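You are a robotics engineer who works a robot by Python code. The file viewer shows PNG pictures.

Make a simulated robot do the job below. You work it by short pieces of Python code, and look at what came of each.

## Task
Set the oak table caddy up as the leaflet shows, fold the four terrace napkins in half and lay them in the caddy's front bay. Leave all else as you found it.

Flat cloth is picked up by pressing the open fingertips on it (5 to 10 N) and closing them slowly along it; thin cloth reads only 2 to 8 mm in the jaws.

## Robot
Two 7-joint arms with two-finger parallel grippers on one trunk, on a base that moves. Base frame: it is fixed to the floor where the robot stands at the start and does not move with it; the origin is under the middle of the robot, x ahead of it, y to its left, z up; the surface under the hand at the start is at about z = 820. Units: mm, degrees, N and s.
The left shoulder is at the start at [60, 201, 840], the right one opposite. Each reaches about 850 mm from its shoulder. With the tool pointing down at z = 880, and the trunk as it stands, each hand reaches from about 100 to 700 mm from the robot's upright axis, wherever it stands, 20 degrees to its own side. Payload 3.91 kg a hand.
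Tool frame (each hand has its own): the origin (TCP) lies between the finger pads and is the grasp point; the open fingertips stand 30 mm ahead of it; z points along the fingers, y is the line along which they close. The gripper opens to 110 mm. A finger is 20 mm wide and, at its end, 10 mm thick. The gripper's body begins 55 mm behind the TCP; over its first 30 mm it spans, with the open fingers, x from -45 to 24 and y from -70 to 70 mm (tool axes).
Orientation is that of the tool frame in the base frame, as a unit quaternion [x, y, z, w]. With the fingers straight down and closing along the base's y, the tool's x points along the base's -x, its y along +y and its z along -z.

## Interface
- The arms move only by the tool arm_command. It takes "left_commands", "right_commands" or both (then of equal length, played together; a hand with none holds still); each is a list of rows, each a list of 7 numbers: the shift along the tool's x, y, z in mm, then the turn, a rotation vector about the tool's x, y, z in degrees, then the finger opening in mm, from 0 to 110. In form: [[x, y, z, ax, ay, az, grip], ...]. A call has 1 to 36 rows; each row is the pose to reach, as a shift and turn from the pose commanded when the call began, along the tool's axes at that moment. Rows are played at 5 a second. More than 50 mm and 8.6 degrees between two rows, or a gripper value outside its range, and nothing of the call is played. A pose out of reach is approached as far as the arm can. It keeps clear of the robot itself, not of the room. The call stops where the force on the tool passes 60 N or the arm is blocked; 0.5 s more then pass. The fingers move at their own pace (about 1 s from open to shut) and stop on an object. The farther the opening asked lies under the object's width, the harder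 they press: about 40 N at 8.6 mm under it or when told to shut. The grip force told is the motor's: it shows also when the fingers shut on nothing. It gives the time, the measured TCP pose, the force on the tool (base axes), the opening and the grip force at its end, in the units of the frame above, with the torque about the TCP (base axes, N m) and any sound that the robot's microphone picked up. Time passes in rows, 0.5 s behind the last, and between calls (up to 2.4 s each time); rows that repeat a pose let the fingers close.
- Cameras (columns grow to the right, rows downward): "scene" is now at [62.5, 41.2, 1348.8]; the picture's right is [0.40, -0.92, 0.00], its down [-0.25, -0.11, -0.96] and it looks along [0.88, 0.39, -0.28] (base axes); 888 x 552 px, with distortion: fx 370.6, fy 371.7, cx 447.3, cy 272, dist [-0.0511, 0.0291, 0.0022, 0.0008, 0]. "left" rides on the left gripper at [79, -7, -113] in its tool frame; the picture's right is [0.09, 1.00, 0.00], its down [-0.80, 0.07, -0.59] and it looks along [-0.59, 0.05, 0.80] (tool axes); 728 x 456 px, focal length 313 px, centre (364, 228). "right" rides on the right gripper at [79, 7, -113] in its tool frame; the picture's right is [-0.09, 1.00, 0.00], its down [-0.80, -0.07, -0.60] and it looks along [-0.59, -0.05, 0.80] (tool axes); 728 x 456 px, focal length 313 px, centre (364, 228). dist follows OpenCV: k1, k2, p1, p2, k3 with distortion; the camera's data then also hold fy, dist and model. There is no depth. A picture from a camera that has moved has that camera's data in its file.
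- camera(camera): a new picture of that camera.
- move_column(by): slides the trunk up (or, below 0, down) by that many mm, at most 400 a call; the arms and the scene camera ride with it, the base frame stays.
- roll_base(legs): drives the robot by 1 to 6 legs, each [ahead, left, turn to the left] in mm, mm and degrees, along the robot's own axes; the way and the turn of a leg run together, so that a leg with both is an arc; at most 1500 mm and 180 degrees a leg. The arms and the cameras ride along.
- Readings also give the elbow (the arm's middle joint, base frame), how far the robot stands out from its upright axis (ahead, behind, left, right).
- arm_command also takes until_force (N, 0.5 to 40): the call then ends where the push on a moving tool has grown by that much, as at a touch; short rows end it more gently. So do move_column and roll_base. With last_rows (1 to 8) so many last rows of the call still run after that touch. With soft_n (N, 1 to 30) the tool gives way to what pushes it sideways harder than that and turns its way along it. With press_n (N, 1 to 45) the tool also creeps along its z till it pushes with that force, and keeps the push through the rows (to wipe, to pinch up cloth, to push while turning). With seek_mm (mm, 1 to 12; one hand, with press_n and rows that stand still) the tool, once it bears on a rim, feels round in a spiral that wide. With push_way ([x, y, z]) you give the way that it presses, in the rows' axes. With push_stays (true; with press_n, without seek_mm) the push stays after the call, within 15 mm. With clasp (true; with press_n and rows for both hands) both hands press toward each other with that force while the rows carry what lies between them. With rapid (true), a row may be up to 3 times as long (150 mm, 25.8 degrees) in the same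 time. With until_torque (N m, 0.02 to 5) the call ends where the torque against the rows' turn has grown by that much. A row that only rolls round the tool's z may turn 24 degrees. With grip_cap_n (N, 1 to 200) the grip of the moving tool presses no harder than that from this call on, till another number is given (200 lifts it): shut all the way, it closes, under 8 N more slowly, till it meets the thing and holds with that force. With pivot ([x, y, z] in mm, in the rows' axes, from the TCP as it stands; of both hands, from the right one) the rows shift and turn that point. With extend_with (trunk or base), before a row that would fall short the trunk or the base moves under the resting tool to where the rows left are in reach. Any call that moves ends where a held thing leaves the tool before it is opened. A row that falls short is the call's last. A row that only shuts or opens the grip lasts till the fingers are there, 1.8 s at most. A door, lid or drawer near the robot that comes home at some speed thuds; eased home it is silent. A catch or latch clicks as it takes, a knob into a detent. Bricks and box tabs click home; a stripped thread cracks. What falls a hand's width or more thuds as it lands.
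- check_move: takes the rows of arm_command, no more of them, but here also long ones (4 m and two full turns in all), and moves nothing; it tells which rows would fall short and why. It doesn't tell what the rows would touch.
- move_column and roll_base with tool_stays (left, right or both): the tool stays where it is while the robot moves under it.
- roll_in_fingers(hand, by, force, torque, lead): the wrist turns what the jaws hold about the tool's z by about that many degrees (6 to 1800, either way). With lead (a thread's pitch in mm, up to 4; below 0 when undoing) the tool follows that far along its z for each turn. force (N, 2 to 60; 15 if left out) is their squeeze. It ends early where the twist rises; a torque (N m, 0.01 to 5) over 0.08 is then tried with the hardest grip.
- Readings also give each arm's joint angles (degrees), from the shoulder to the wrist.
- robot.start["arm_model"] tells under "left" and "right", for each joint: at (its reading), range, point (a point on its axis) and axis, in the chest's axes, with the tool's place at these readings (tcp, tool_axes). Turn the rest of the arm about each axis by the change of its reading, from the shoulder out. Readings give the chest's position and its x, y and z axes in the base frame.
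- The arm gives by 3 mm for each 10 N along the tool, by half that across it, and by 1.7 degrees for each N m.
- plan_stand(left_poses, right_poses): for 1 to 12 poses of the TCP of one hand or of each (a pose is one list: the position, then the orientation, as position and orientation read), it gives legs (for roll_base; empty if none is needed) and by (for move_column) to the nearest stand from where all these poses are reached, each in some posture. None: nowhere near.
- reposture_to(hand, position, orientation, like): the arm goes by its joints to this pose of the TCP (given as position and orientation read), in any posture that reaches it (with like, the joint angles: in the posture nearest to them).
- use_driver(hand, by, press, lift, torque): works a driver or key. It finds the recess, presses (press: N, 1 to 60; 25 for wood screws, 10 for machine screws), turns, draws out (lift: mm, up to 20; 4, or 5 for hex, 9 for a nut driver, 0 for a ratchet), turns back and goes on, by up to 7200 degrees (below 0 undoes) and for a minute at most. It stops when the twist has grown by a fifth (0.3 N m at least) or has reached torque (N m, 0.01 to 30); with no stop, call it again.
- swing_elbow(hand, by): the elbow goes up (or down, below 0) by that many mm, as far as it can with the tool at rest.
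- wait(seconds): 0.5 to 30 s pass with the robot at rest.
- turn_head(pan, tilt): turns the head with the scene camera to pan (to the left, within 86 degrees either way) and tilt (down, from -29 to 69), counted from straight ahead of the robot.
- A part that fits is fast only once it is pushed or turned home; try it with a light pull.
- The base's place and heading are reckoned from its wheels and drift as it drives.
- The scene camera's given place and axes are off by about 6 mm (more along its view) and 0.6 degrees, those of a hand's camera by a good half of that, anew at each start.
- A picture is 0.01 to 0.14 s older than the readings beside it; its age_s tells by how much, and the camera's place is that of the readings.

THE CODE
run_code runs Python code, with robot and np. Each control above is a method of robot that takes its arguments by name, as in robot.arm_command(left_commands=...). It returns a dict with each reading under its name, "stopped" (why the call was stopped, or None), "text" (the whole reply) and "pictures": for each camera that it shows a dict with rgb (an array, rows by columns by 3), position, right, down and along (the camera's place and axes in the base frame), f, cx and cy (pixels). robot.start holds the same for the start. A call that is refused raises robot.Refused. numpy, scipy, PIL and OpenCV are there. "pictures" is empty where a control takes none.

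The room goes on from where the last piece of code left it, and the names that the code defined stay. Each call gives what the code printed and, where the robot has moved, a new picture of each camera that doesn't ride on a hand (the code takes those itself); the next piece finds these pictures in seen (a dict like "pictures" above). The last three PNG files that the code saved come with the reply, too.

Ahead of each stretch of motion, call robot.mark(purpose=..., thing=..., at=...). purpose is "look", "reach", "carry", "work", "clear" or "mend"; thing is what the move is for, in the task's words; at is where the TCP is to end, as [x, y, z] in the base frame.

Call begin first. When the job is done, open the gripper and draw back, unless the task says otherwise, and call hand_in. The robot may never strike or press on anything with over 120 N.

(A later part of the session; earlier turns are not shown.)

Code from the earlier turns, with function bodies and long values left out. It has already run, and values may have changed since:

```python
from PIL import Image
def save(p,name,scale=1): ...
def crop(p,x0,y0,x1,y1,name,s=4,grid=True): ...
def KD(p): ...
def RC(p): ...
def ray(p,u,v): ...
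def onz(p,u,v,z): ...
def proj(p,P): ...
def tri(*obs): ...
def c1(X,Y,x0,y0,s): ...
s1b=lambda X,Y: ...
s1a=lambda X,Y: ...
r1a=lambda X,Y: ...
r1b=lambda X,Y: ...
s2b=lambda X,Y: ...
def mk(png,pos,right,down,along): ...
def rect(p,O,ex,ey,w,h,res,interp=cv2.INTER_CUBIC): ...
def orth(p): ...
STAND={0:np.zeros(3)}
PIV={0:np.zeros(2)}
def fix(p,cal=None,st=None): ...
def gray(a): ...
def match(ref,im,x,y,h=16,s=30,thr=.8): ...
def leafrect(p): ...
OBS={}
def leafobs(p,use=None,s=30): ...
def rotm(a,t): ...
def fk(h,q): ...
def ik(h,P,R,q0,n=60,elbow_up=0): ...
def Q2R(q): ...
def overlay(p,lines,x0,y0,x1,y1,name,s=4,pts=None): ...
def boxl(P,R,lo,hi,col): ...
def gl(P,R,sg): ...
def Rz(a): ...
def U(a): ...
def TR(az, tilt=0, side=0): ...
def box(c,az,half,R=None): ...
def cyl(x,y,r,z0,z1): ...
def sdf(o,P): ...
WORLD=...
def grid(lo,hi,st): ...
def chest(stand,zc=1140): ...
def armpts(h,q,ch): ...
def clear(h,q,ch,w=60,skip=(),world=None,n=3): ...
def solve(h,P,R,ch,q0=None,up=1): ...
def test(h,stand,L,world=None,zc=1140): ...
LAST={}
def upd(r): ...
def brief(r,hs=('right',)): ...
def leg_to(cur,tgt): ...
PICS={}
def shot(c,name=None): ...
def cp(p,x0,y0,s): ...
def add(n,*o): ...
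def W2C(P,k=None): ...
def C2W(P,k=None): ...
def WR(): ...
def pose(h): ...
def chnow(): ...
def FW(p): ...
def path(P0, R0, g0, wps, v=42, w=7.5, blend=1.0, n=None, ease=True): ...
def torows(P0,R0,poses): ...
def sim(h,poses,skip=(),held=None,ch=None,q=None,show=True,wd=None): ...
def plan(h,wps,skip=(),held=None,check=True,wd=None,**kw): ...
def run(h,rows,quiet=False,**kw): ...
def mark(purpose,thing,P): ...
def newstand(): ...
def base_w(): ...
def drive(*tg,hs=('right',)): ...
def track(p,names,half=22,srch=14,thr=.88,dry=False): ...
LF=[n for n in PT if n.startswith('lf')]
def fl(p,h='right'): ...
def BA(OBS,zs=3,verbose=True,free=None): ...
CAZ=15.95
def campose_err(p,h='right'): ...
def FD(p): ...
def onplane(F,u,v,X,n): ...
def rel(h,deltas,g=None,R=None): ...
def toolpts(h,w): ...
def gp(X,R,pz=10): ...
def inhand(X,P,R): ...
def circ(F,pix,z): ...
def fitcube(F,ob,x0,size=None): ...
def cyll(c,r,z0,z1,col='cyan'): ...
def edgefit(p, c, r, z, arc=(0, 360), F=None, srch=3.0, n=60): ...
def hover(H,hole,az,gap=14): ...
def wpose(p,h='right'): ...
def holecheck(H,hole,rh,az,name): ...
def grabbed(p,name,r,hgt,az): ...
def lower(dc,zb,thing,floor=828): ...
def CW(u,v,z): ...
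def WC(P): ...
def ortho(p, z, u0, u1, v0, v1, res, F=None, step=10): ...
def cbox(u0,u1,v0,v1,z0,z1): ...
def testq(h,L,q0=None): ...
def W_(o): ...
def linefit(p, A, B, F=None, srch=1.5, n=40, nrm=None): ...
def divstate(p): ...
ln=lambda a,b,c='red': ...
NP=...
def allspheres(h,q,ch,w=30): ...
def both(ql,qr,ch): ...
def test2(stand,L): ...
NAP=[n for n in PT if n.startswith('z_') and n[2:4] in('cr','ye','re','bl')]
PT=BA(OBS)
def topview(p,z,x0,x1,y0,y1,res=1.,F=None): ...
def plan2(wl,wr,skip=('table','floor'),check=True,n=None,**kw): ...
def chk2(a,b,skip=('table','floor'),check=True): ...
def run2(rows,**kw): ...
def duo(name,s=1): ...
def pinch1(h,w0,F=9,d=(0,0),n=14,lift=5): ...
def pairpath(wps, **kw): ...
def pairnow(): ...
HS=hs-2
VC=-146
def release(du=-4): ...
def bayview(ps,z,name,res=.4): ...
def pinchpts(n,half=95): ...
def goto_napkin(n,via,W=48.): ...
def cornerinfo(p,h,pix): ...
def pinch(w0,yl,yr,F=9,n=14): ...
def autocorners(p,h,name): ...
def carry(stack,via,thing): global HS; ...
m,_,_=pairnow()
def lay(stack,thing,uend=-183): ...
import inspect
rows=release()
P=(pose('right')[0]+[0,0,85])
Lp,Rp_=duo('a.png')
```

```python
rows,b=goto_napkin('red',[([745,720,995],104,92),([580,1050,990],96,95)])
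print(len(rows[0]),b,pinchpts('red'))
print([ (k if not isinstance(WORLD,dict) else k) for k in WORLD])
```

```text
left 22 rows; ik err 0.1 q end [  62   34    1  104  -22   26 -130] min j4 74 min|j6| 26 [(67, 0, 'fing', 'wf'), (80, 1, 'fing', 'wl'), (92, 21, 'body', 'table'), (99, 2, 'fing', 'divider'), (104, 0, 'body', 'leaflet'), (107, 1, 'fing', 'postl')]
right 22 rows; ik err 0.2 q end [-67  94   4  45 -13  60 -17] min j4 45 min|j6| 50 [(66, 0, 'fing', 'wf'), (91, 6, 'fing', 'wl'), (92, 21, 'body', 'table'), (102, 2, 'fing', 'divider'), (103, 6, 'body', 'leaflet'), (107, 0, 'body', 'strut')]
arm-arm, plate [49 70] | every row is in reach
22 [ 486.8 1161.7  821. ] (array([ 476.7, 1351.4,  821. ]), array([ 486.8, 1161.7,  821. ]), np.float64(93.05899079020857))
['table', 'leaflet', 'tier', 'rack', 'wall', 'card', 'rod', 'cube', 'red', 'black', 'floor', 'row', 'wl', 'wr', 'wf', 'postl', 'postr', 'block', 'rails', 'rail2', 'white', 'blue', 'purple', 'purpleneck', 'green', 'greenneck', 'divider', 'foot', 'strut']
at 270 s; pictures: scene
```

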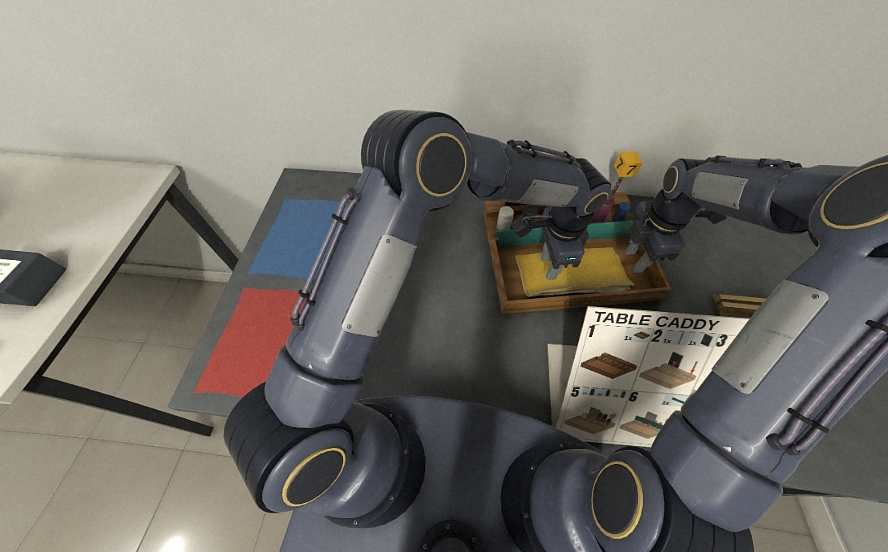

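```python
mark("reach","red napkin",b+[0,0,41]); run2(rows)
Lp,Rp_=duo('a.png')
```

```text
t 275.2 stopped: None base [227.9, 809.7, -0.7] chest z 1142.9
  left [491.7, 1353.4, 857.8] [0.692, 0.722, 0.001, 0.004] F [0.1, 0.1, 0.1] T [-0.03, 0.02, -0.01] w 47.8 0.1 q [62.2, 34.6, 0.9, 104.0, -22.7, 25.2, -129.3]
  right [499.0, 1163.2, 860.1] [0.722, -0.691, 0.002, 0.002] F [-0.1, -0.5, -0.1] T [0.08, -0.02, 0.0] w 47.8 0.0 q [-66.3, 93.8, 3.9, 46.7, -13.8, 59.0, -17.5]
   left joints allow a turn about the tool's z of : [70.0, -310.0]
   right joints allow a turn about the tool's z of : [160.0, -170.0]
   stops so far : 1
  world [ 478.1 1351.7  857.8] [ 488.  1161.6  860.1]
at 275 s; pictures: scene, a.png
```

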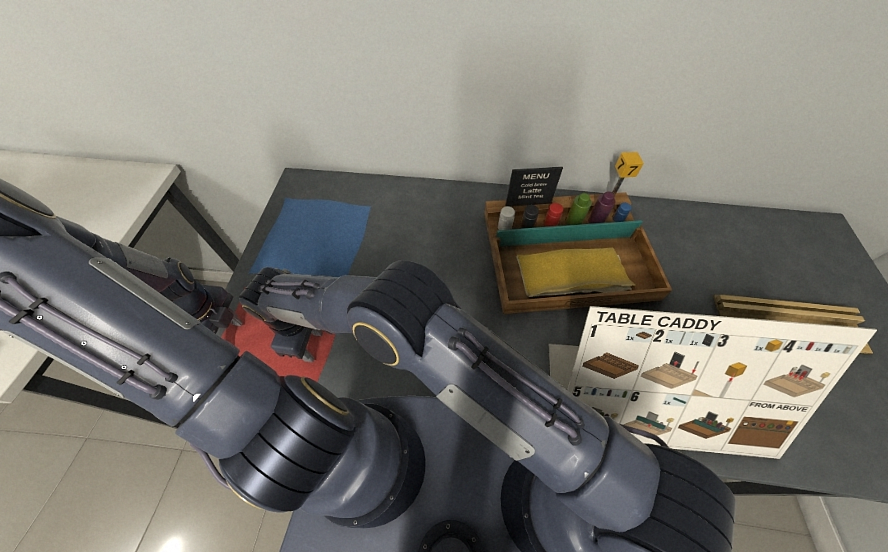

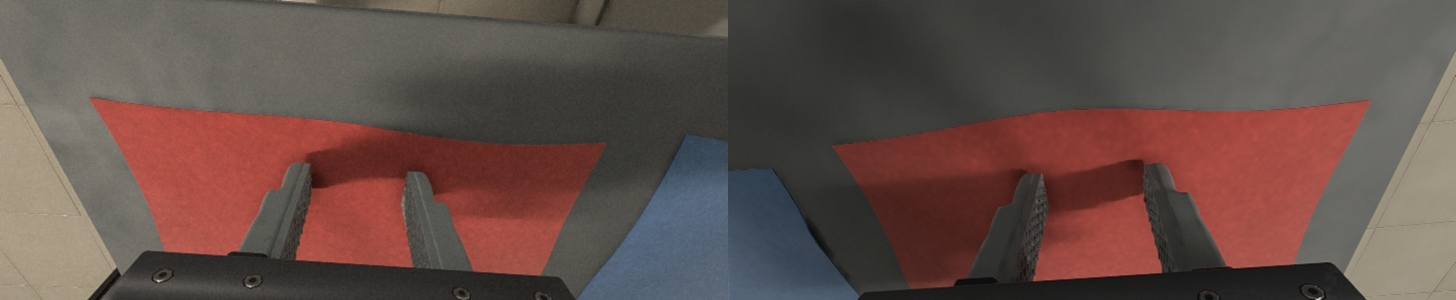

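```python
yl=cornerinfo(Lp,'left',[(90,97),(607,142.5)]); yr=cornerinfo(Rp_,'right',[(832.5-728,146),(1369-728,99.5)])
Image.fromarray(np.vstack([autocorners(Lp,'left',''),autocorners(Rp_,'right','')])).save('b.png')
```

```text
left corners in tool [  32.9 -125.3] [ 32.3 121.5] mid y -1.9
right corners in tool [  28.7 -124.3] [ 27.3 125.2] mid y 0.4
at 275 s; pictures: b.png
```

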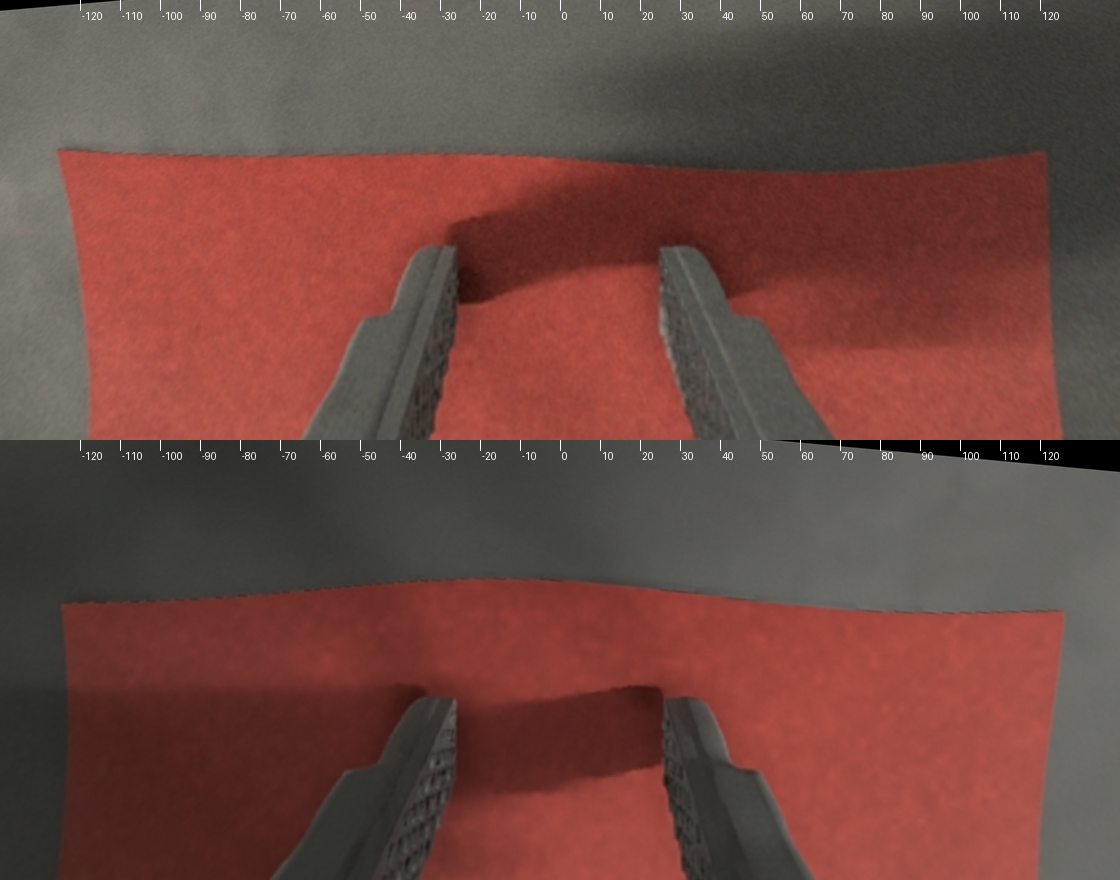

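```python
mark("work","red napkin",b+[0,0,32]); r=pinch(48.,-0.8,-0.3)
Lp,Rp_=duo('a.png')
```

```text
left level by [33. 12.  0.] down 4.2
right level by [ -7. -29.   0.] down 6.7
t 285.2 stopped: None base [227.9, 809.7, -0.7] chest z 1142.9
  left [490.6, 1353.7, 851.2] [0.694, 0.72, 0.001, -0.001] F [-0.2, -0.6, 8.4] T [0.01, 0.02, 0.01] w 2.0 11.1 q [61.6, 35.8, 0.1, 103.7, -23.7, 24.4, -128.4]
  right [498.6, 1163.8, 851.6] [0.719, -0.695, -0.003, -0.002] F [-0.9, 0.4, 7.0] T [0.05, 0.0, -0.01] w 2.0 20.9 q [-66.1, 94.8, 3.9, 46.4, -13.7, 57.7, -17.1]
   left_mean force : [-0.08, -0.32, 9.13]
   right_mean force : [-0.89, -0.64, 9.25]
   left joints allow a turn about the tool's z of : [70.0, -330.0]
   right joints allow a turn about the tool's z of : [160.0, -170.0]
   stops so far : 1
  world [ 477.  1351.9  851.2] [ 487.6 1162.2  851.6]
at 285 s; pictures: scene, a.png
```

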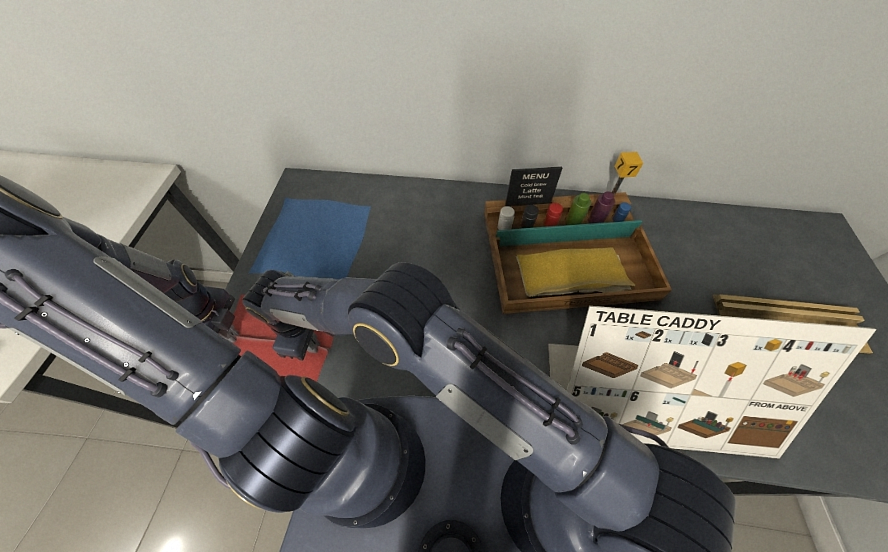

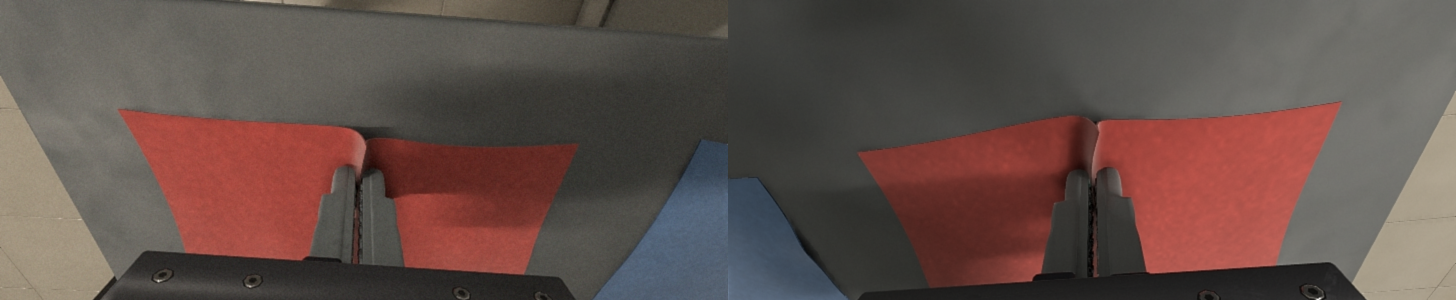

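```python
p=shot('left');print({k:v for k,v in LAST.items() if 'grip' in k or 'open' in k})
rows=carry(8,[([560,1130,1035],95),([735,905,1045],100)],"red napkin");print(len(rows[0]))
```

```text
{'left_grip_width': 2.0, 'left_gripper_force': 11.1, 'right_grip_width': 2.0, 'right_gripper_force': 20.9}
left 33 rows; ik err 0.1 q end [-23  77  16  38 -34  78 -35] min j4 38 min|j6| 25 [(58, 32, 'fing', 'black'), (68, 32, 'fing', 'white'), (69, 32, 'fing', 'divider'), (74, 32, 'body', 'card'), (76, 32, 'fing', 'red'), (89, 0, 'body', 'table')]
right 33 rows; ik err 0.1 q end [   4   62    1   45  -22   73 -103] min j4 45 min|j6| 59 [(40, 32, 'fing', 'purpleneck'), (41, 32, 'fing', 'purple'), (50, 32, 'body', 'cube'), (58, 32, 'fing', 'green'), (60, 32, 'fing', 'greenneck'), (69, 32, 'fing', 'divider')]
arm-arm, plate [52 70] | every row is in reach
33
at 285 s; pictures: scene
```

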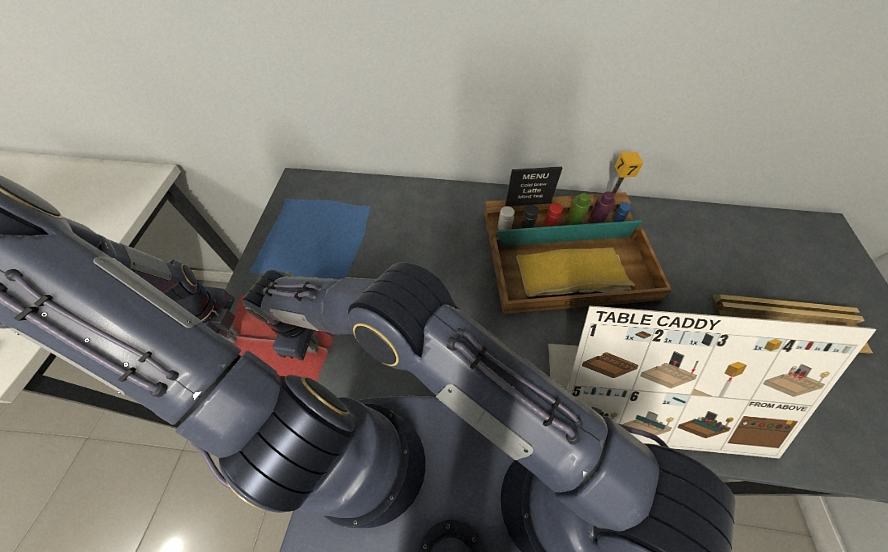

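```python
r=run2(rows)
Lp,Rp_=duo('a.png')
```

```text
t 293.0 stopped: None base [227.9, 809.7, -0.7] chest z 1142.9
  left [834.2, 721.8, 989.0] [0.606, 0.795, -0.002, 0.0] F [0.1, 0.2, -0.1] T [-0.02, 0.03, -0.01] w 2.0 11.4 q [-22.8, 75.8, 14.3, 39.9, -32.3, 77.2, -35.5]
  right [885.3, 542.2, 988.7] [0.794, -0.607, 0.003, 0.001] F [-0.2, -0.4, -0.3] T [0.09, -0.04, -0.01] w 2.0 21.4 q [4.0, 61.3, 2.1, 46.3, -23.3, 72.4, -102.0]
   left joints allow a turn about the tool's z of : [140.0, -220.0]
   right joints allow a turn about the tool's z of : [300.0, -70.0]
   stops so far : 1
  world [829.1 724.7 989. ] [882.6 545.8 988.7]
at 293 s; pictures: scene, a.png
```

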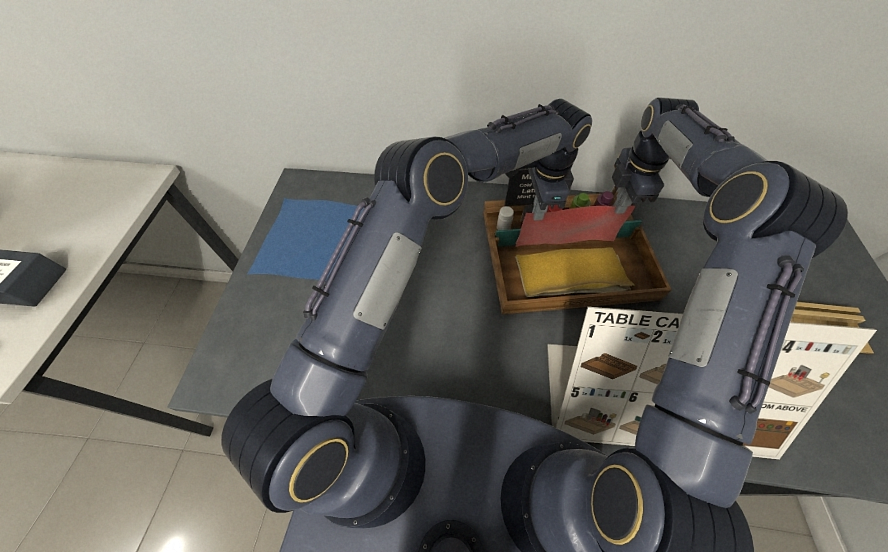

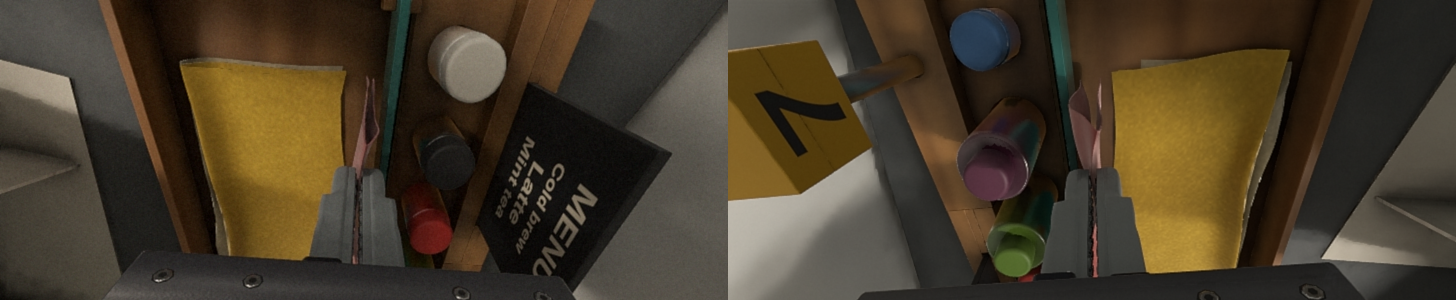

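```python
r=lay(8,"red napkin")
Lp,Rp_=duo('a.png'); bayview([Lp,Rp_],842,'b.png')
```

```text
left 13 rows; ik err 0.1 q end [-27  74  11  71 -36  52 -17] min j4 41 min|j6| 52 [(16, 12, 'fing', 'wf'), (47, 3, 'fing', 'divider'), (53, 1, 'fing', 'black'), (61, 12, 'body', 'wf'), (64, 1, 'fing', 'white'), (72, 0, 'body', 'card')]
right 13 rows; ik err 0.2 q end [ 11  53  -2  82 -27  43 -98] min j4 48 min|j6| 43 [(16, 12, 'fing', 'wf'), (37, 0, 'fing', 'purple'), (39, 0, 'fing', 'purpleneck'), (46, 0, 'body', 'cube'), (47, 2, 'fing', 'divider'), (55, 0, 'fing', 'green')]
arm-arm, plate [ 87 234] | every row is in reach
t 296.4 stopped: None base [227.9, 809.7, -0.7] chest z 1142.8
  left [718.3, 690.9, 880.6] [0.61, 0.792, -0.001, -0.001] F [0.3, -0.6, 0.0] T [-0.03, 0.0, -0.01] w 2.0 10.7 q [-25.8, 74.6, 12.1, 70.4, -37.2, 52.7, -16.8]
  right [767.1, 508.1, 881.6] [0.796, -0.605, -0.003, 0.001] F [-0.2, -0.1, 0.0] T [0.13, -0.03, -0.01] w 2.0 21.8 q [10.7, 53.2, -2.8, 82.3, -25.8, 43.4, -99.8]
   left joints allow a turn about the tool's z of : [170.0, -240.0]
   right joints allow a turn about the tool's z of : [320.0, -90.0]
   stops so far : 1
  world [713.6 692.3 880.6] [764.9 510.1 881.6]
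at 296 s; pictures: scene, a.png, b.png
```

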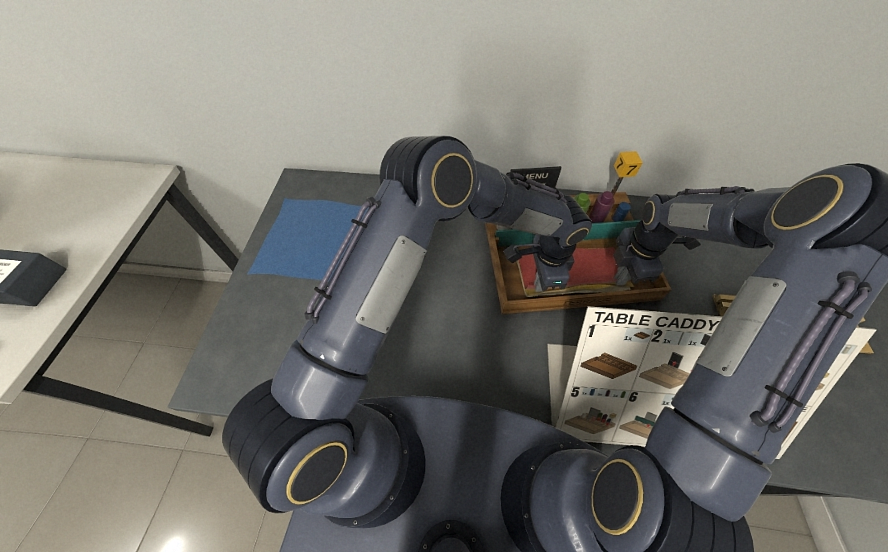

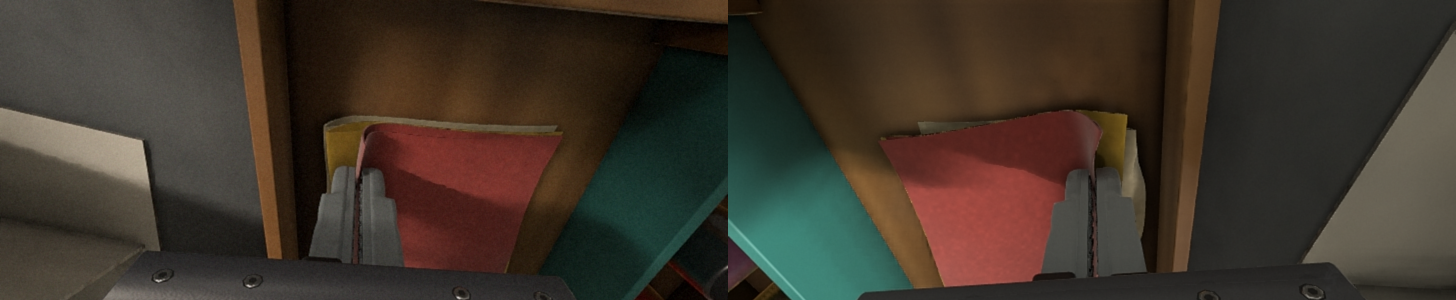

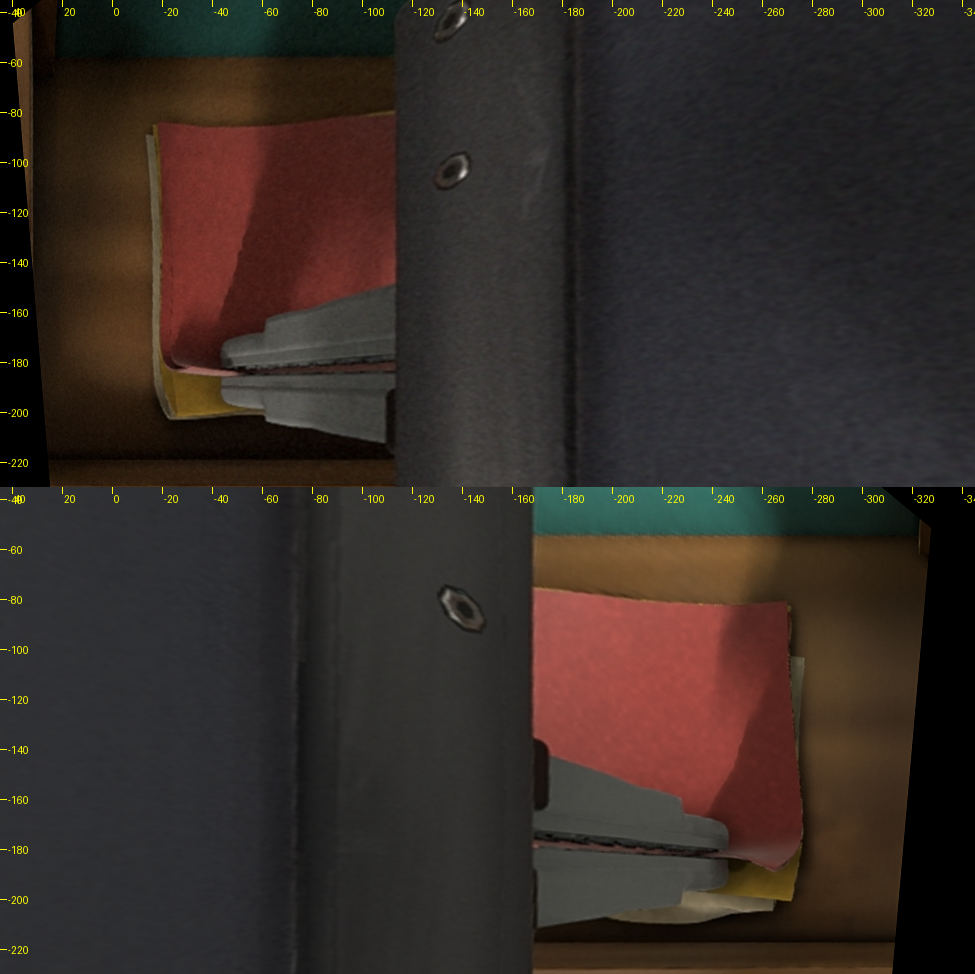

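```python
rows=release(); P=(pose('right')[0]+[0,0,85]); mark("clear","red napkin",P); run2(rows)
Lp,Rp_=duo('a.png'); bayview([Lp,Rp_],842,'b.png')
```

```text
left 7 rows; ik err 0.1 q end [-27  66  15  71 -34  61 -18] min j4 71 min|j6| 52 [(7, 1, 'fing', 'wf'), (59, 1, 'body', 'wf'), (73, 0, 'fing', 'wl'), (83, 0, 'body', 'wl'), (88, 0, 'wrist', 'wf'), (89, 0, 'body', 'divider')]
right 7 rows; ik err 0.1 q end [   8   44   -1   83  -24   53 -101] min j4 82 min|j6| 43 [(7, 1, 'fing', 'wf'), (60, 1, 'body', 'wf'), (81, 0, 'fing', 'wr'), (87, 1, 'fore', 'leaflet'), (87, 4, 'body', 'strut'), (88, 1, 'wrist', 'wf')]
arm-arm, plate [ 92 230] | every row is in reach
t 298.5 stopped: None base [227.9, 809.7, -0.7] chest z 1142.8
  left [717.5, 690.6, 965.5] [0.608, 0.794, 0.0, 0.0] F [0.1, -0.1, 0.0] T [0.01, 0.03, 0.0] w 36.0 0.0 q [-27.5, 65.6, 14.3, 71.4, -34.1, 60.9, -17.8]
  right [767.0, 508.2, 966.4] [0.796, -0.605, -0.004, 0.001] F [0.1, -0.5, -0.2] T [0.07, 0.01, 0.01] w 36.0 0.0 q [8.6, 43.6, -0.7, 82.8, -24.2, 53.3, -100.8]
   left joints allow a turn about the tool's z of : [170.0, -240.0]
   right joints allow a turn about the tool's z of : [320.0, -80.0]
   stops so far : 1
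  world [712.8 692.  965.5] [764.8 510.2 966.4]
at 299 s; pictures: scene, a.png, b.png
```

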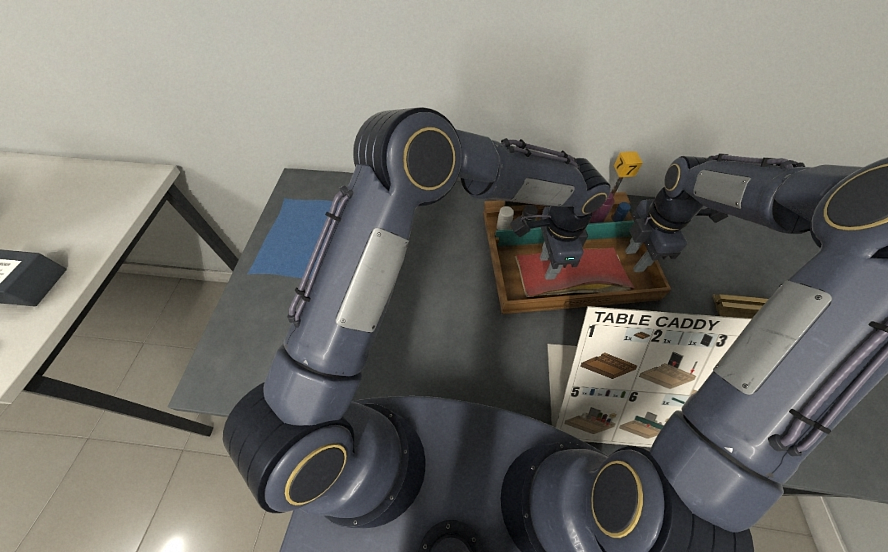

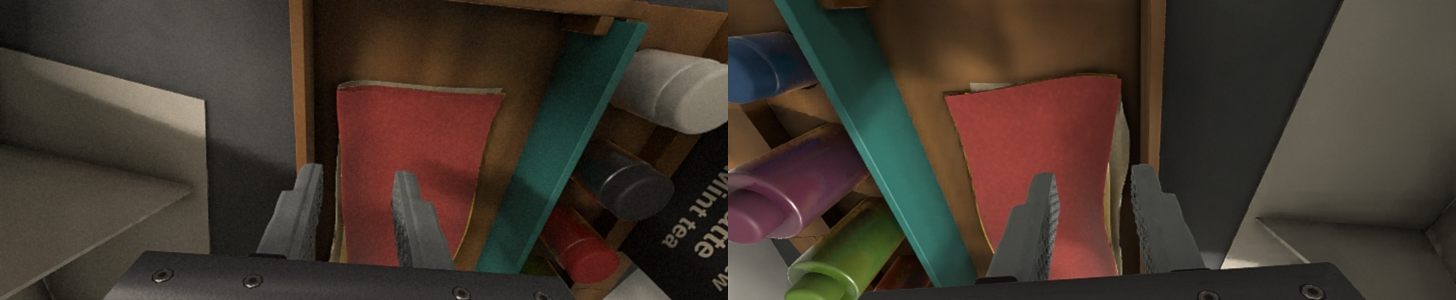

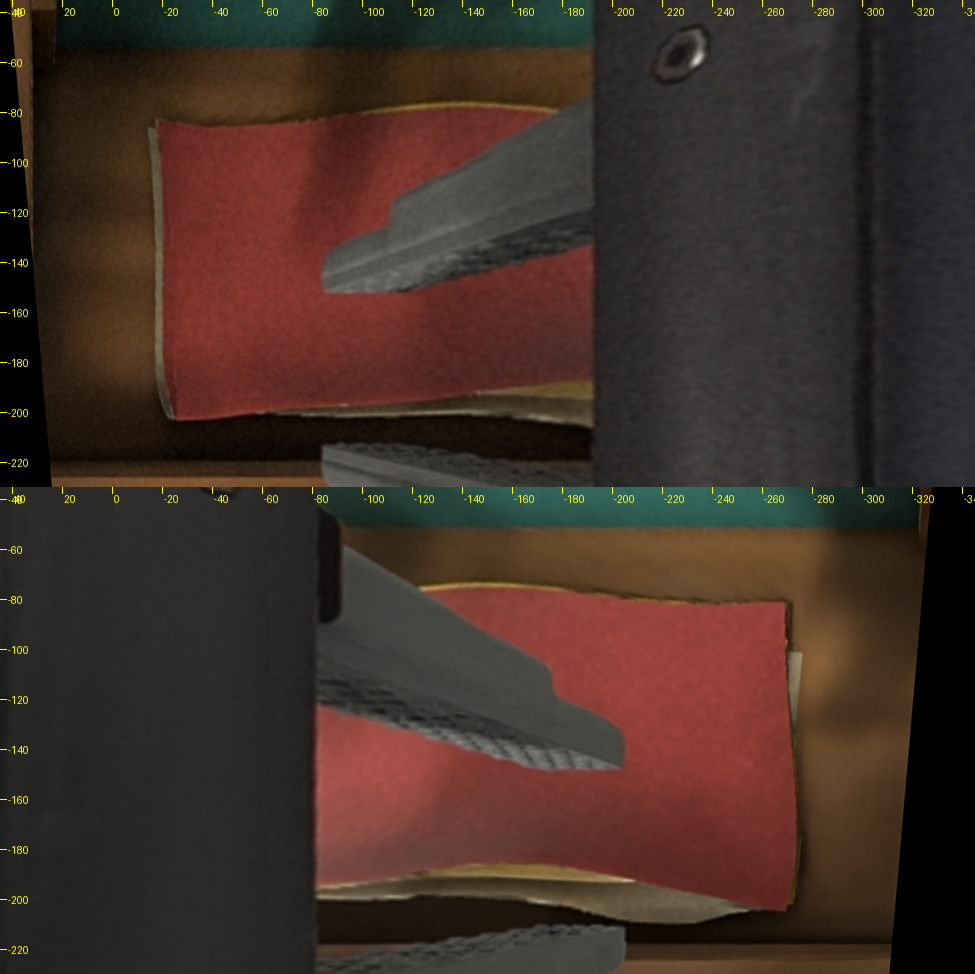

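```python
print(WORLD['table'],WORLD['leaflet'])
print(LAST['text'])
p=shot('scene')
for uv in [(168,409),(285,168),(735,483),(887,497),(843,213)]: print(uv,onz(FW(p),*uv,821))
print(base_w(),chnow())
```

```text
('b', array([718., 635., 800.]), array([[ 1. , -0.1,  0. ],
       [ 0.1,  1. ,  0. ],
       [ 0. ,  0. ,  1. ]]), array([345., 795.,  20.])) ('b', array([500.9, 445.9, 950.9]), array([[-0.1,  0.5,  0.9],
       [ 1. ,  0. ,  0.1],
       [ 0. ,  0.9, -0.5]]), array([213. , 151.7,   4. ]))
t: 298.5
left_position: [717.5, 690.6, 965.5]
left_orientation: [0.608, 0.794, 0.0, 0.0]
left_force: [0.1, -0.1, 0.0]
left_ft_torque: [0.01, 0.03, 0.0]
left_grip_width: 36.0
left_gripper_force: 0.0
left_joint angles: [-27.5, 65.6, 14.3, 71.4, -34.1, 60.9, -17.8]
left_elbow: [566.0, 921.0, 1323.0]
right_position: [767.0, 508.2, 966.4]
right_orientation: [0.796, -0.605, -0.004, 0.001]
right_force: [0.1, -0.5, -0.2]
right_ft_torque: [0.07, 0.01, 0.01]
right_grip_width: 36.0
right_gripper_force: 0.0
right_joint angles: [8.6, 43.6, -0.7, 82.8, -24.2, 53.3, -100.8]
right_elbow: [517.0, 488.0, 1361.0]
left joints allow a turn about the tool's z of: [170.0, -240.0]
right joints allow a turn about the tool's z of: [320.0, -80.0]
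trunk travel left (down, up): [-587.0, 3.0]
robot x, y, heading: [227.9, 809.7, -0.7]
stands out: [600.0, 290.0, 290.0, 400.0]
chest position: [234.4, 808.7, 1142.8]
chest axes: [[0.9999, -0.0141, -0.0025], [0.0141, 0.9999, 0.001], [0.0025, -0.0011, 1.0]]
head pan, tilt: [10.0, 58.1]
stops so far: 1
(168, 409) [ 309.8 1406.9  821. ]
(285, 168) [1005.8 1459.4  821. ]
(735, 483) [386.6 310.  821. ]
(887, 497) [420.3  62.2 821. ]
(843, 213) [1122.5 -123.6  821. ]
[np.float64(221.65698846681968), np.float64(804.4575516840938), np.float64(0.07161503555285209)] (array([ 228.2,  803.5, 1142.8]), array([[ 1.,  0.,  0.],
       [-0.,  1., -0.],
       [-0.,  0.,  1.]]))
at 299 s; pictures: none, as the robot has not moved
```

```python
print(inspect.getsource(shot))
pics={}
for n,o in OBS.items():
    for q,u,v in o: pics[id(q)]=q
for k,v in list(globals().items()):
    if isinstance(v,dict) and 'rgb' in v: pics[id(v)]=v; v['nm']=k
    elif isinstance(v,(list,tuple)) and len(v) and isinstance(v[0],dict) and 'rgb' in v[0]:
        for i,q in enumerate(v): pics[id(q)]=q;q['nm']=k+str(i)
    elif isinstance(v,dict) and len(v) and all(isinstance(a,dict) and 'rgb' in a for a in v.values()):
        for i,q in v.items(): pics[id(q)]=q;q['nm']=k+str(i)
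for q in pics.values():
    if 'cam' in q and q['cam']!='scene':
        F=FW(q);print(q.get('nm'),q['cam'],q['stand'],np.round(F['position']),np.round(F['along'],2))
print(PIV,STAND)
print(robot.start['text'][:1500])
```

```text
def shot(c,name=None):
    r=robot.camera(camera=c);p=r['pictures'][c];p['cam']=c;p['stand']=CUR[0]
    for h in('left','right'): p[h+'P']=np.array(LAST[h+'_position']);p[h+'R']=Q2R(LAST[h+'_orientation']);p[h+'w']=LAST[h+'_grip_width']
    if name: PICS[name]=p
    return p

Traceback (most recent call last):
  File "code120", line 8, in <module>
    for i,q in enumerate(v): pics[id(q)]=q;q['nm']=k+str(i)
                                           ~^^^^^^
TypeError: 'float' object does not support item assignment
at 299 s; pictures: none, as the robot has not moved
```

```python
allp={}
for n,o in OBS.items():
    for q_,u_,v_ in o: allp[id(q_)]=('obs',q_)
for k_,q_ in PICS.items(): allp[id(q_)]=(k_,q_)
for k_,q_ in allp.values():
    if q_['cam']!='scene':
        F=FW(q_);print(k_,q_['cam'],q_['stand'],np.round(F['position']),np.round(F['along'],2))
print(PIV,STAND)
print(robot.start['text'][:1200])
```

```text
obs left 0 [ 222.  433. 1382.] [ 0.6  0.1 -0.8]
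obs right 0 [ 369.   45. 1442.] [ 0.6 -0.1 -0.8]
obs right 0 [ 369.   44. 1162.] [ 0.6 -0.1 -0.8]
R3 right 1 [ 537.  858. 1466.] [ 0.6  0.1 -0.8]
L3 left 1 [ 269. 1174. 1406.] [ 0.5  0.2 -0.8]
R4 right 2 [ 576. 1033. 1466.] [ 0.6  0.1 -0.8]
R5 right 2 [ 718.  687. 1369.] [ 0.4 -0.4 -0.8]
R8 right 2 [ 929.  816. 1114.] [ 0.1 -0.6 -0.8]
L4 left 2 [ 309. 1349. 1406.] [ 0.5  0.2 -0.8]
R10 right 3 [ 600.  146. 1221.] [ 0.8 -0.5 -0.4]
R11 right 3 [ 598.  115. 1052.] [ 0.7 -0.5 -0.4]
R6 right 2 [ 706.  270. 1153.] [-0.  -0.6 -0.8]
R13 right 3 [ 891.  491. 1068.] [ 0.9  0.2 -0.4]
R15 right 3 [ 861.  473. 1135.] [ 0.9  0.1 -0.4]
R50 right 4 [ 536.  837. 1283.] [ 0.6  0.2 -0.8]
L5 left 4 [ 449. 1237. 1406.] [ 0.6  0.1 -0.8]
R16 right 3 [940. 200. 977.] [ 0.7 -0.6 -0.4]
R7 right 2 [ 702.  273. 1054.] [-0.  -0.6 -0.8]
R9 right 2 [ 930.  816. 1060.] [ 0.1 -0.6 -0.8]
R12 right 3 [ 620.  105. 1009.] [ 0.7 -0.5 -0.4]
R14 right 3 [ 889.  492. 1015.] [ 0.9  0.2 -0.4]
R17 right 3 [943. 195. 918.] [ 0.7 -0.5 -0.4]
R18 right 3 [ 883.  496. 1110.] [ 0.9  0.2 -0.4]
R19 right 3 [ 881.  497. 1066.] [ 0.9  0.2 -0.4]
R20 right 3 [477. 126. 995.] [ 0.6 -0.7 -0.5]
R21 right 3 [496. 106. 942.] [ 0.5 -0.7 -0.5]
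R22 right 3 [805. 619. 990.] [ 0.8  0.4 -0.5]
R23 right 3 [791. 216. 988.] [ 0.9 -0.3 -0.4]
R24 right 3 [821. 209. 935.] [ 0.9 -0.3 -0.4]
R25 right 3 [ 800.  248. 1044.] [ 0.9 -0.2 -0.4]
R26 right 3 [820. 212. 932.] [ 0.9 -0.3 -0.4]
R27 right 3 [820. 212. 953.] [ 0.9 -0.3 -0.4]
R28 right 3 [772. 701. 978.] [ 0.9  0.2 -0.4]
R29 right 3 [536.  97. 966.] [ 0.6 -0.7 -0.3]
R30 right 3 [563.  72. 916.] [ 0.6 -0.7 -0.3]
R31 right 3 [748. 748. 961.] [ 0.9  0.3 -0.3]
R32 right 3 [750. 749. 928.] [ 0.9  0.3 -0.3]
R33 right 3 [772.  59. 987.] [ 0.8 -0.4 -0.4]
R34 right 3 [800.  47. 935.] [ 0.8 -0.5 -0.4]
R35 right 3 [839. 472. 979.] [ 0.9  0.2 -0.4]
R36 right 3 [839. 471. 946.] [ 0.9  0.2 -0.4]
R37 right 3 [862.  40. 998.] [ 0.8 -0.5 -0.3]
R38 right 3 [896.  21. 942.] [ 0.8 -0.5 -0.3]
R39 right 3 [812. 527. 987.] [ 0.9  0.2 -0.3]
R40 right 3 [ 806.  311. 1021.] [ 0.9 -0.  -0.4]
R41 right 3 [835. 315. 976.] [ 0.9 -0.  -0.4]
R42 right 3 [ 797.  597. 1020.] [ 0.9  0.1 -0.4]
R43 right 3 [797. 596. 987.] [ 0.9  0.1 -0.4]
R44 right 3 [ 765.  364. 1093.] [-0.  -0.6 -0.8]
R45 right 3 [ 774.  204. 1003.] [-0.  -0.6 -0.8]
R46 right 3 [ 775.  202. 1003.] [-0.  -0.6 -0.8]
R47 right 3 [ 859.  710. 1058.] [ 0.1 -0.6 -0.8]
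R48 right 3 [ 860.  710. 1009.] [ 0.1 -0.6 -0.8]
R49 right 3 [ 504.  592. 1284.] [ 0.5  0.4 -0.8]
{0: array([0., 0.]), 1: array([208., 692.]), 2: array([246.5, 872.9]), 3: array([230. , 463.4]), 4: array([227.9, 809.7])} {0: array([0., 0., 0.]), 1: array([-4.6, -3.5, -0.2]), 2: array([-4.9, -7. , -0.1]), 3: array([-6.6, -4.1, -0.2]), 4: array([-6.2, -5.2,  0.8])}
t: 0.0
left_position: [302.8, 436.3, 987.4]
left_orientation: [-0.001, 1.0, 0.0, 0.0]
left_force: [0.0, 0.0, 0.0]
left_ft_torque: [0.0, 0.0, 0.0]
left_grip_width: 110.0
left_gripper_force: 0.0
left_joint angles: [21.4, -7.1, -0.6, 82.8, -18.8, 96.1, -25.3]
left_elbow: [21.0, 302.0, 1160.0]
right_position: [443.1, 38.4, 1054.2]
right_orientation: [-0.002, 1.0, -0.001, -0.001]
right_force: [0.0, 0.0, 0.0]
right_ft_torque: [0.0, 0.0, 0.0]
right_grip_width: 110.0
right_gripper_force: 0.1
right_joint angles: [-42.0, 41.6, 5.6, 37.4, -19.2, 114.9, 40.4]
right_elbow: [227.0, -147.0, 1129.0]
trunk travel left (down, up): [-284.0, 306.0]
robot x, y, heading: [-0.2, 0.5, -0.1]
stands out: [500.0, 290.0, 510.0, 300.0]
chest position: [1.1, 0.9, 839.6]
chest axes: [[1.0, 0.0, -0.0013], [0.0, 1.0, -0.0011], [0.0013, 0.0011, 1.0]]
head pan, tilt: [23.7, 15.9]
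at 299 s; pictures: none, as the robot has not moved
```

```python
ch0=chnow();b0=np.array(base_w(),float)
for tx,ty in[(224,1000),(224,1015)]:
    d=np.array([tx-b0[0],ty-b0[1],0]);ch=(ch0[0]+d,ch0[1]);print('stand',tx,ty)
    for f in (.33,.66,1):
        print([clear(h,np.array(LAST[h+'_joint angles']),(ch0[0]+d*f,ch0[1]),36,('table','floor'),n=2) for h in('left','right')])
    a,b,az=pinchpts('blue');m=(a+b)/2;m0,az0,hs0=pairnow();m0=m0+d
    ps=path(m0,Rz(az0),hs0,[(np.array([760,1050,985.]),Rz(98),95),(m+[0,-6,95],Rz(az),95),(m+[0,0,31],Rz(az),95),(m+[0,0,136],Rz(az),95),(np.array([765,1130,1035.]),Rz(97),95),(np.array([750,850,1050.]),Rz(105),95)],blend=.8,v=42)
    for h,sg,fl in(('left',1,180),('right',-1,0)):
        sim(h,[(P+sg*hh*R[:,0],R@TR(fl),48) for P,R,hh in ps],('table','floor'),ch=ch)
```

```text
stand 224 1000
[[(65, 'fing', 'wl'), (69, 'fing', 'wf')], [(69, 'fing', 'wf'), (104, 'fing', 'divider')]]
[[(68, 'fing', 'wl'), (80, 'fing', 'wf')], [(78, 'fing', 'wf'), (87, 'fing', 'divider')]]
[[(107, 'fing', 'wl'), (118, 'fing', 'divider')], [(72, 'fing', 'divider'), (87, 'fing', 'black')]]
left 28 rows; ik err 0.1 q end [-22  54  18  74 -33  69 -24] min j4 74 min|j6| 50 [(110, 13, 'body', 'table'), (124, 0, 'fing', 'wl'), (129, 0, 'fing', 'divider'), (134, 0, 'fing', 'postl'), (135, 13, 'wrist', 'table'), (141, 0, 'fing', 'wf')]
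right 28 rows; ik err 0.1 q end [ -1  38  -1  80 -22  64 -95] min j4 32 min|j6| 52 [(56, 2, 'fing', 'divider'), (63, 2, 'fing', 'white'), (70, 1, 'fing', 'wl'), (72, 1, 'fing', 'postl'), (76, 0, 'fing', 'black'), (91, 0, 'fing', 'wf')]
stand 224 1015
[[(64, 'fing', 'wl'), (69, 'fing', 'wf')], [(70, 'fing', 'wf'), (102, 'fing', 'divider')]]
[[(71, 'fing', 'wl'), (85, 'fing', 'wf')], [(79, 'fing', 'wf'), (85, 'fing', 'divider')]]
[[(119, 'fing', 'wl'), (128, 'fing', 'divider')], [(69, 'fing', 'divider'), (84, 'fing', 'black')]]
left 28 rows; ik err 0.0 q end [-24  56  18  72 -33  70 -23] min j4 72 min|j6| 50 [(112, 13, 'body', 'table'), (136, 0, 'fing', 'wl'), (137, 13, 'wrist', 'table'), (140, 0, 'fing', 'divider'), (146, 0, 'fing', 'postl'), (154, 0, 'fing', 'row')]
right 28 rows; ik err 0.1 q end [  1  38  -1  79 -22  64 -97] min j4 37 min|j6| 53 [(56, 1, 'fing', 'divider'), (62, 1, 'fing', 'white'), (69, 1, 'fing', 'wl'), (71, 1, 'fing', 'postl'), (76, 0, 'fing', 'black'), (94, 0, 'fing', 'wf')]
at 299 s; pictures: none, as the robot has not moved
```

```python
a,b,az=pinchpts('blue');mark("reach","blue napkin",pose('right')[0]+[2,208,0])
r=drive([223,1012,0.],hs=('left','right'))
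p=shot('scene','S_blue')
print([n for n in PT if n.startswith('z_')],NAP,LF)
names=['z_bl0','z_bl1','z_bl2','z_bl3']
print(track(p,[n for n in names if n in PT]+['inFL','inFR']+LF,dry=True))
```

```text
[[  1. 208.  -0.]]
t 300.6 stopped: None base [232.1, 1019.5, -1.0] chest z 1142.8
  left [722.9, 900.2, 965.7] [0.609, 0.793, 0.0, 0.0] F [0.1, 0.1, 0.2] T [0.0, 0.03, -0.01] w 36.0 0.1 q [-27.5, 65.5, 14.3, 71.5, -34.1, 60.9, -17.8]
  right [772.0, 717.3, 966.5] [0.795, -0.607, -0.004, 0.001] F [0.0, -0.4, 0.1] T [0.07, -0.02, 0.01] w 36.0 0.0 q [8.6, 43.6, -0.7, 82.7, -24.2, 53.3, -100.8]
   stops so far : 1
base world [ 223.  1014.3   -0.2]
['z_tabFR', 'z_cr2', 'z_cr1', 'z_cr3', 'z_cr4', 'z_ye1', 'z_ye2', 'z_ye3', 'z_ye4', 'z_re1', 'z_re2', 'z_re3', 'z_re4', 'z_bl2', 'z_bl3', 'z_cuFR', 'z_cuFL'] ['z_cr2', 'z_cr1', 'z_cr3', 'z_cr4', 'z_ye1', 'z_ye2', 'z_ye3', 'z_ye4', 'z_re1', 'z_re2', 'z_re3', 'z_re4', 'z_bl2', 'z_bl3'] ['lf3', 'lf4', 'lf5', 'lf6', 'lf8', 'lf9', 'lf10', 'lf11', 'lf12', 'lf13', 'lf14', 'lf16', 'lf17', 'lf18', 'lf22', 'lf23', 'lf24', 'lf25', 'lf26', 'lf31', 'lf32', 'lf34', 'lf35', 'lf36', 'lf38', 'lf15', 'lf29', 'lf30']
[('z_bl3', [1.6, 2.0, 0.0]), ('lf34', [0.0, 3.0, 0.6])]
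at 301 s; pictures: scene
```

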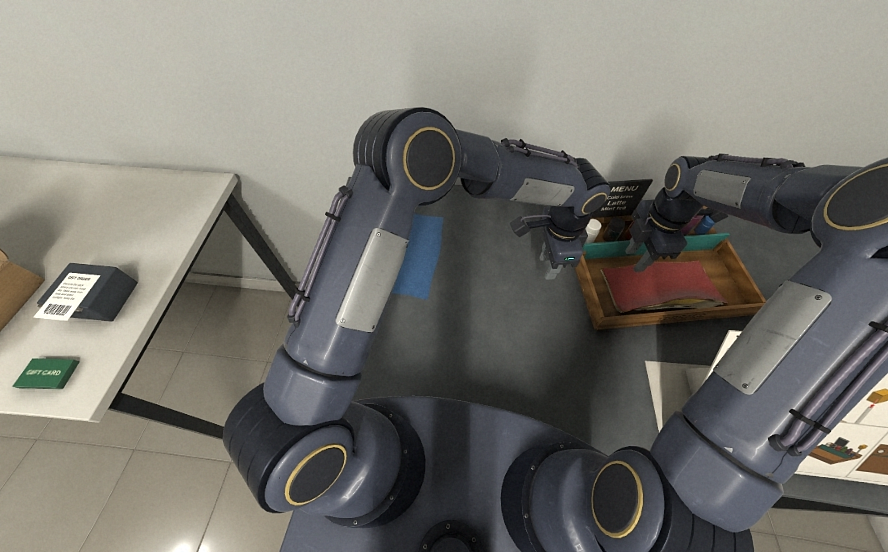

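```python
print([ (np.round(onz(FW(p),*uv,821),1)) for uv in [(443.5,216.5),(428,298.5)]],NP['blue'])
rows,b=goto_napkin('blue',[([752,1000,995],100,94)])
```

```text
[array([ 907.1, 1161. ,  821. ]), array([ 656.7, 1149.8,  821. ])] [array([ 652.7, 1151.1,  821. ]), array([ 638.7, 1395.3,  821.4]), array([ 895.5, 1415.2,  821. ]), array([ 903.1, 1160.7,  820.4])]
left 16 rows; ik err 0.2 q end [ 28  56  12  77 -41  48 -81] min j4 74 min|j6| 48 [(92, 15, 'body', 'table'), (117, 15, 'wrist', 'table'), (136, 0, 'fing', 'wl'), (140, 0, 'fing', 'divider'), (144, 15, 'cam', 'table'), (145, 0, 'fing', 'postl')]
right 16 rows; ik err 0.2 q end [-34  92   0  36 -18  65 -49] min j4 36 min|j6| 53 [(61, 1, 'fing', 'divider'), (66, 1, 'fing', 'white'), (74, 1, 'fing', 'wl'), (76, 1, 'fing', 'postl'), (77, 0, 'fing', 'black'), (92, 15, 'body', 'table')]
arm-arm, plate [ 92 245] | every row is in reach
at 301 s; pictures: scene
```

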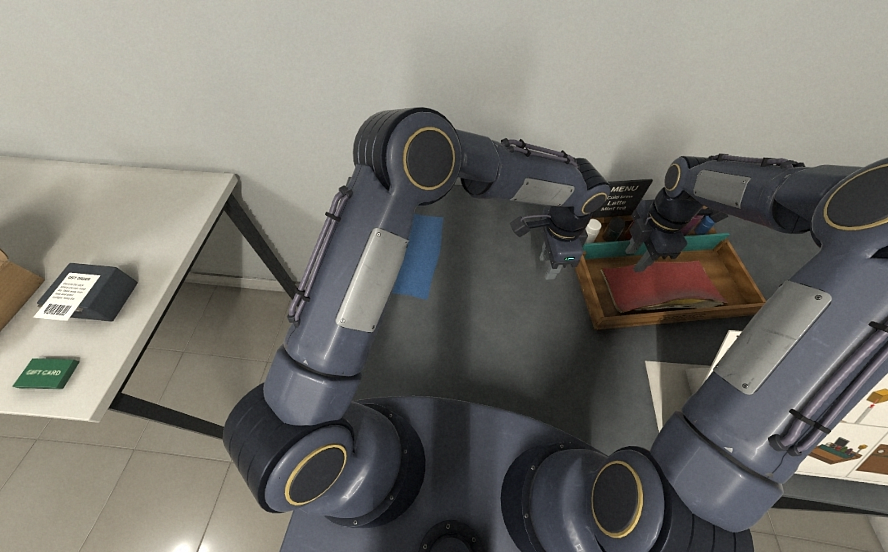

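```python
NP['blue']=[c+[2.5,0,0] for c in NP['blue']]
rows,b=goto_napkin('blue',[([752,1000,995],100,94)])
mark("reach","blue napkin",b+[0,0,41]); run2(rows)
Lp,Rp_=duo('a.png')
Image.fromarray(np.vstack([autocorners(Lp,'left',''),autocorners(Rp_,'right','')])).save('b.png')
```

```text
left 16 rows; ik err 0.2 q end [ 28  56  13  76 -40  48 -81] min j4 74 min|j6| 48 [(92, 15, 'body', 'table'), (117, 15, 'wrist', 'table'), (136, 0, 'fing', 'wl'), (140, 0, 'fing', 'divider'), (144, 15, 'cam', 'table'), (145, 0, 'fing', 'postl')]
right 16 rows; ik err 0.2 q end [-34  92   0  35 -18  66 -49] min j4 35 min|j6| 53 [(61, 1, 'fing', 'divider'), (66, 1, 'fing', 'white'), (74, 1, 'fing', 'wl'), (76, 1, 'fing', 'postl'), (77, 0, 'fing', 'black'), (92, 15, 'body', 'table')]
arm-arm, plate [ 92 245] | every row is in reach
t 304.8 stopped: None base [232.1, 1019.5, -1.0] chest z 1143.3
  left [784.8, 1372.6, 860.7] [0.695, 0.719, -0.001, 0.0] F [0.1, 0.1, 0.2] T [0.0, 0.02, 0.0] w 48.0 0.0 q [27.4, 56.0, 12.3, 76.7, -40.5, 47.9, -80.4]
  right [789.7, 1182.9, 861.9] [0.719, -0.695, 0.001, 0.002] F [-0.1, -0.7, -0.2] T [0.11, -0.03, 0.0] w 48.0 0.0 q [-33.4, 91.4, 0.9, 36.2, -19.6, 65.3, -49.3]
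   left joints allow a turn about the tool's z of : [100.0, -310.0]
   right joints allow a turn about the tool's z of : [240.0, -130.0]
   stops so far : 1
  world [ 770.9 1374.8  860.7] [ 778.4 1185.2  861.9]
at 305 s; pictures: scene, a.png, b.png
```

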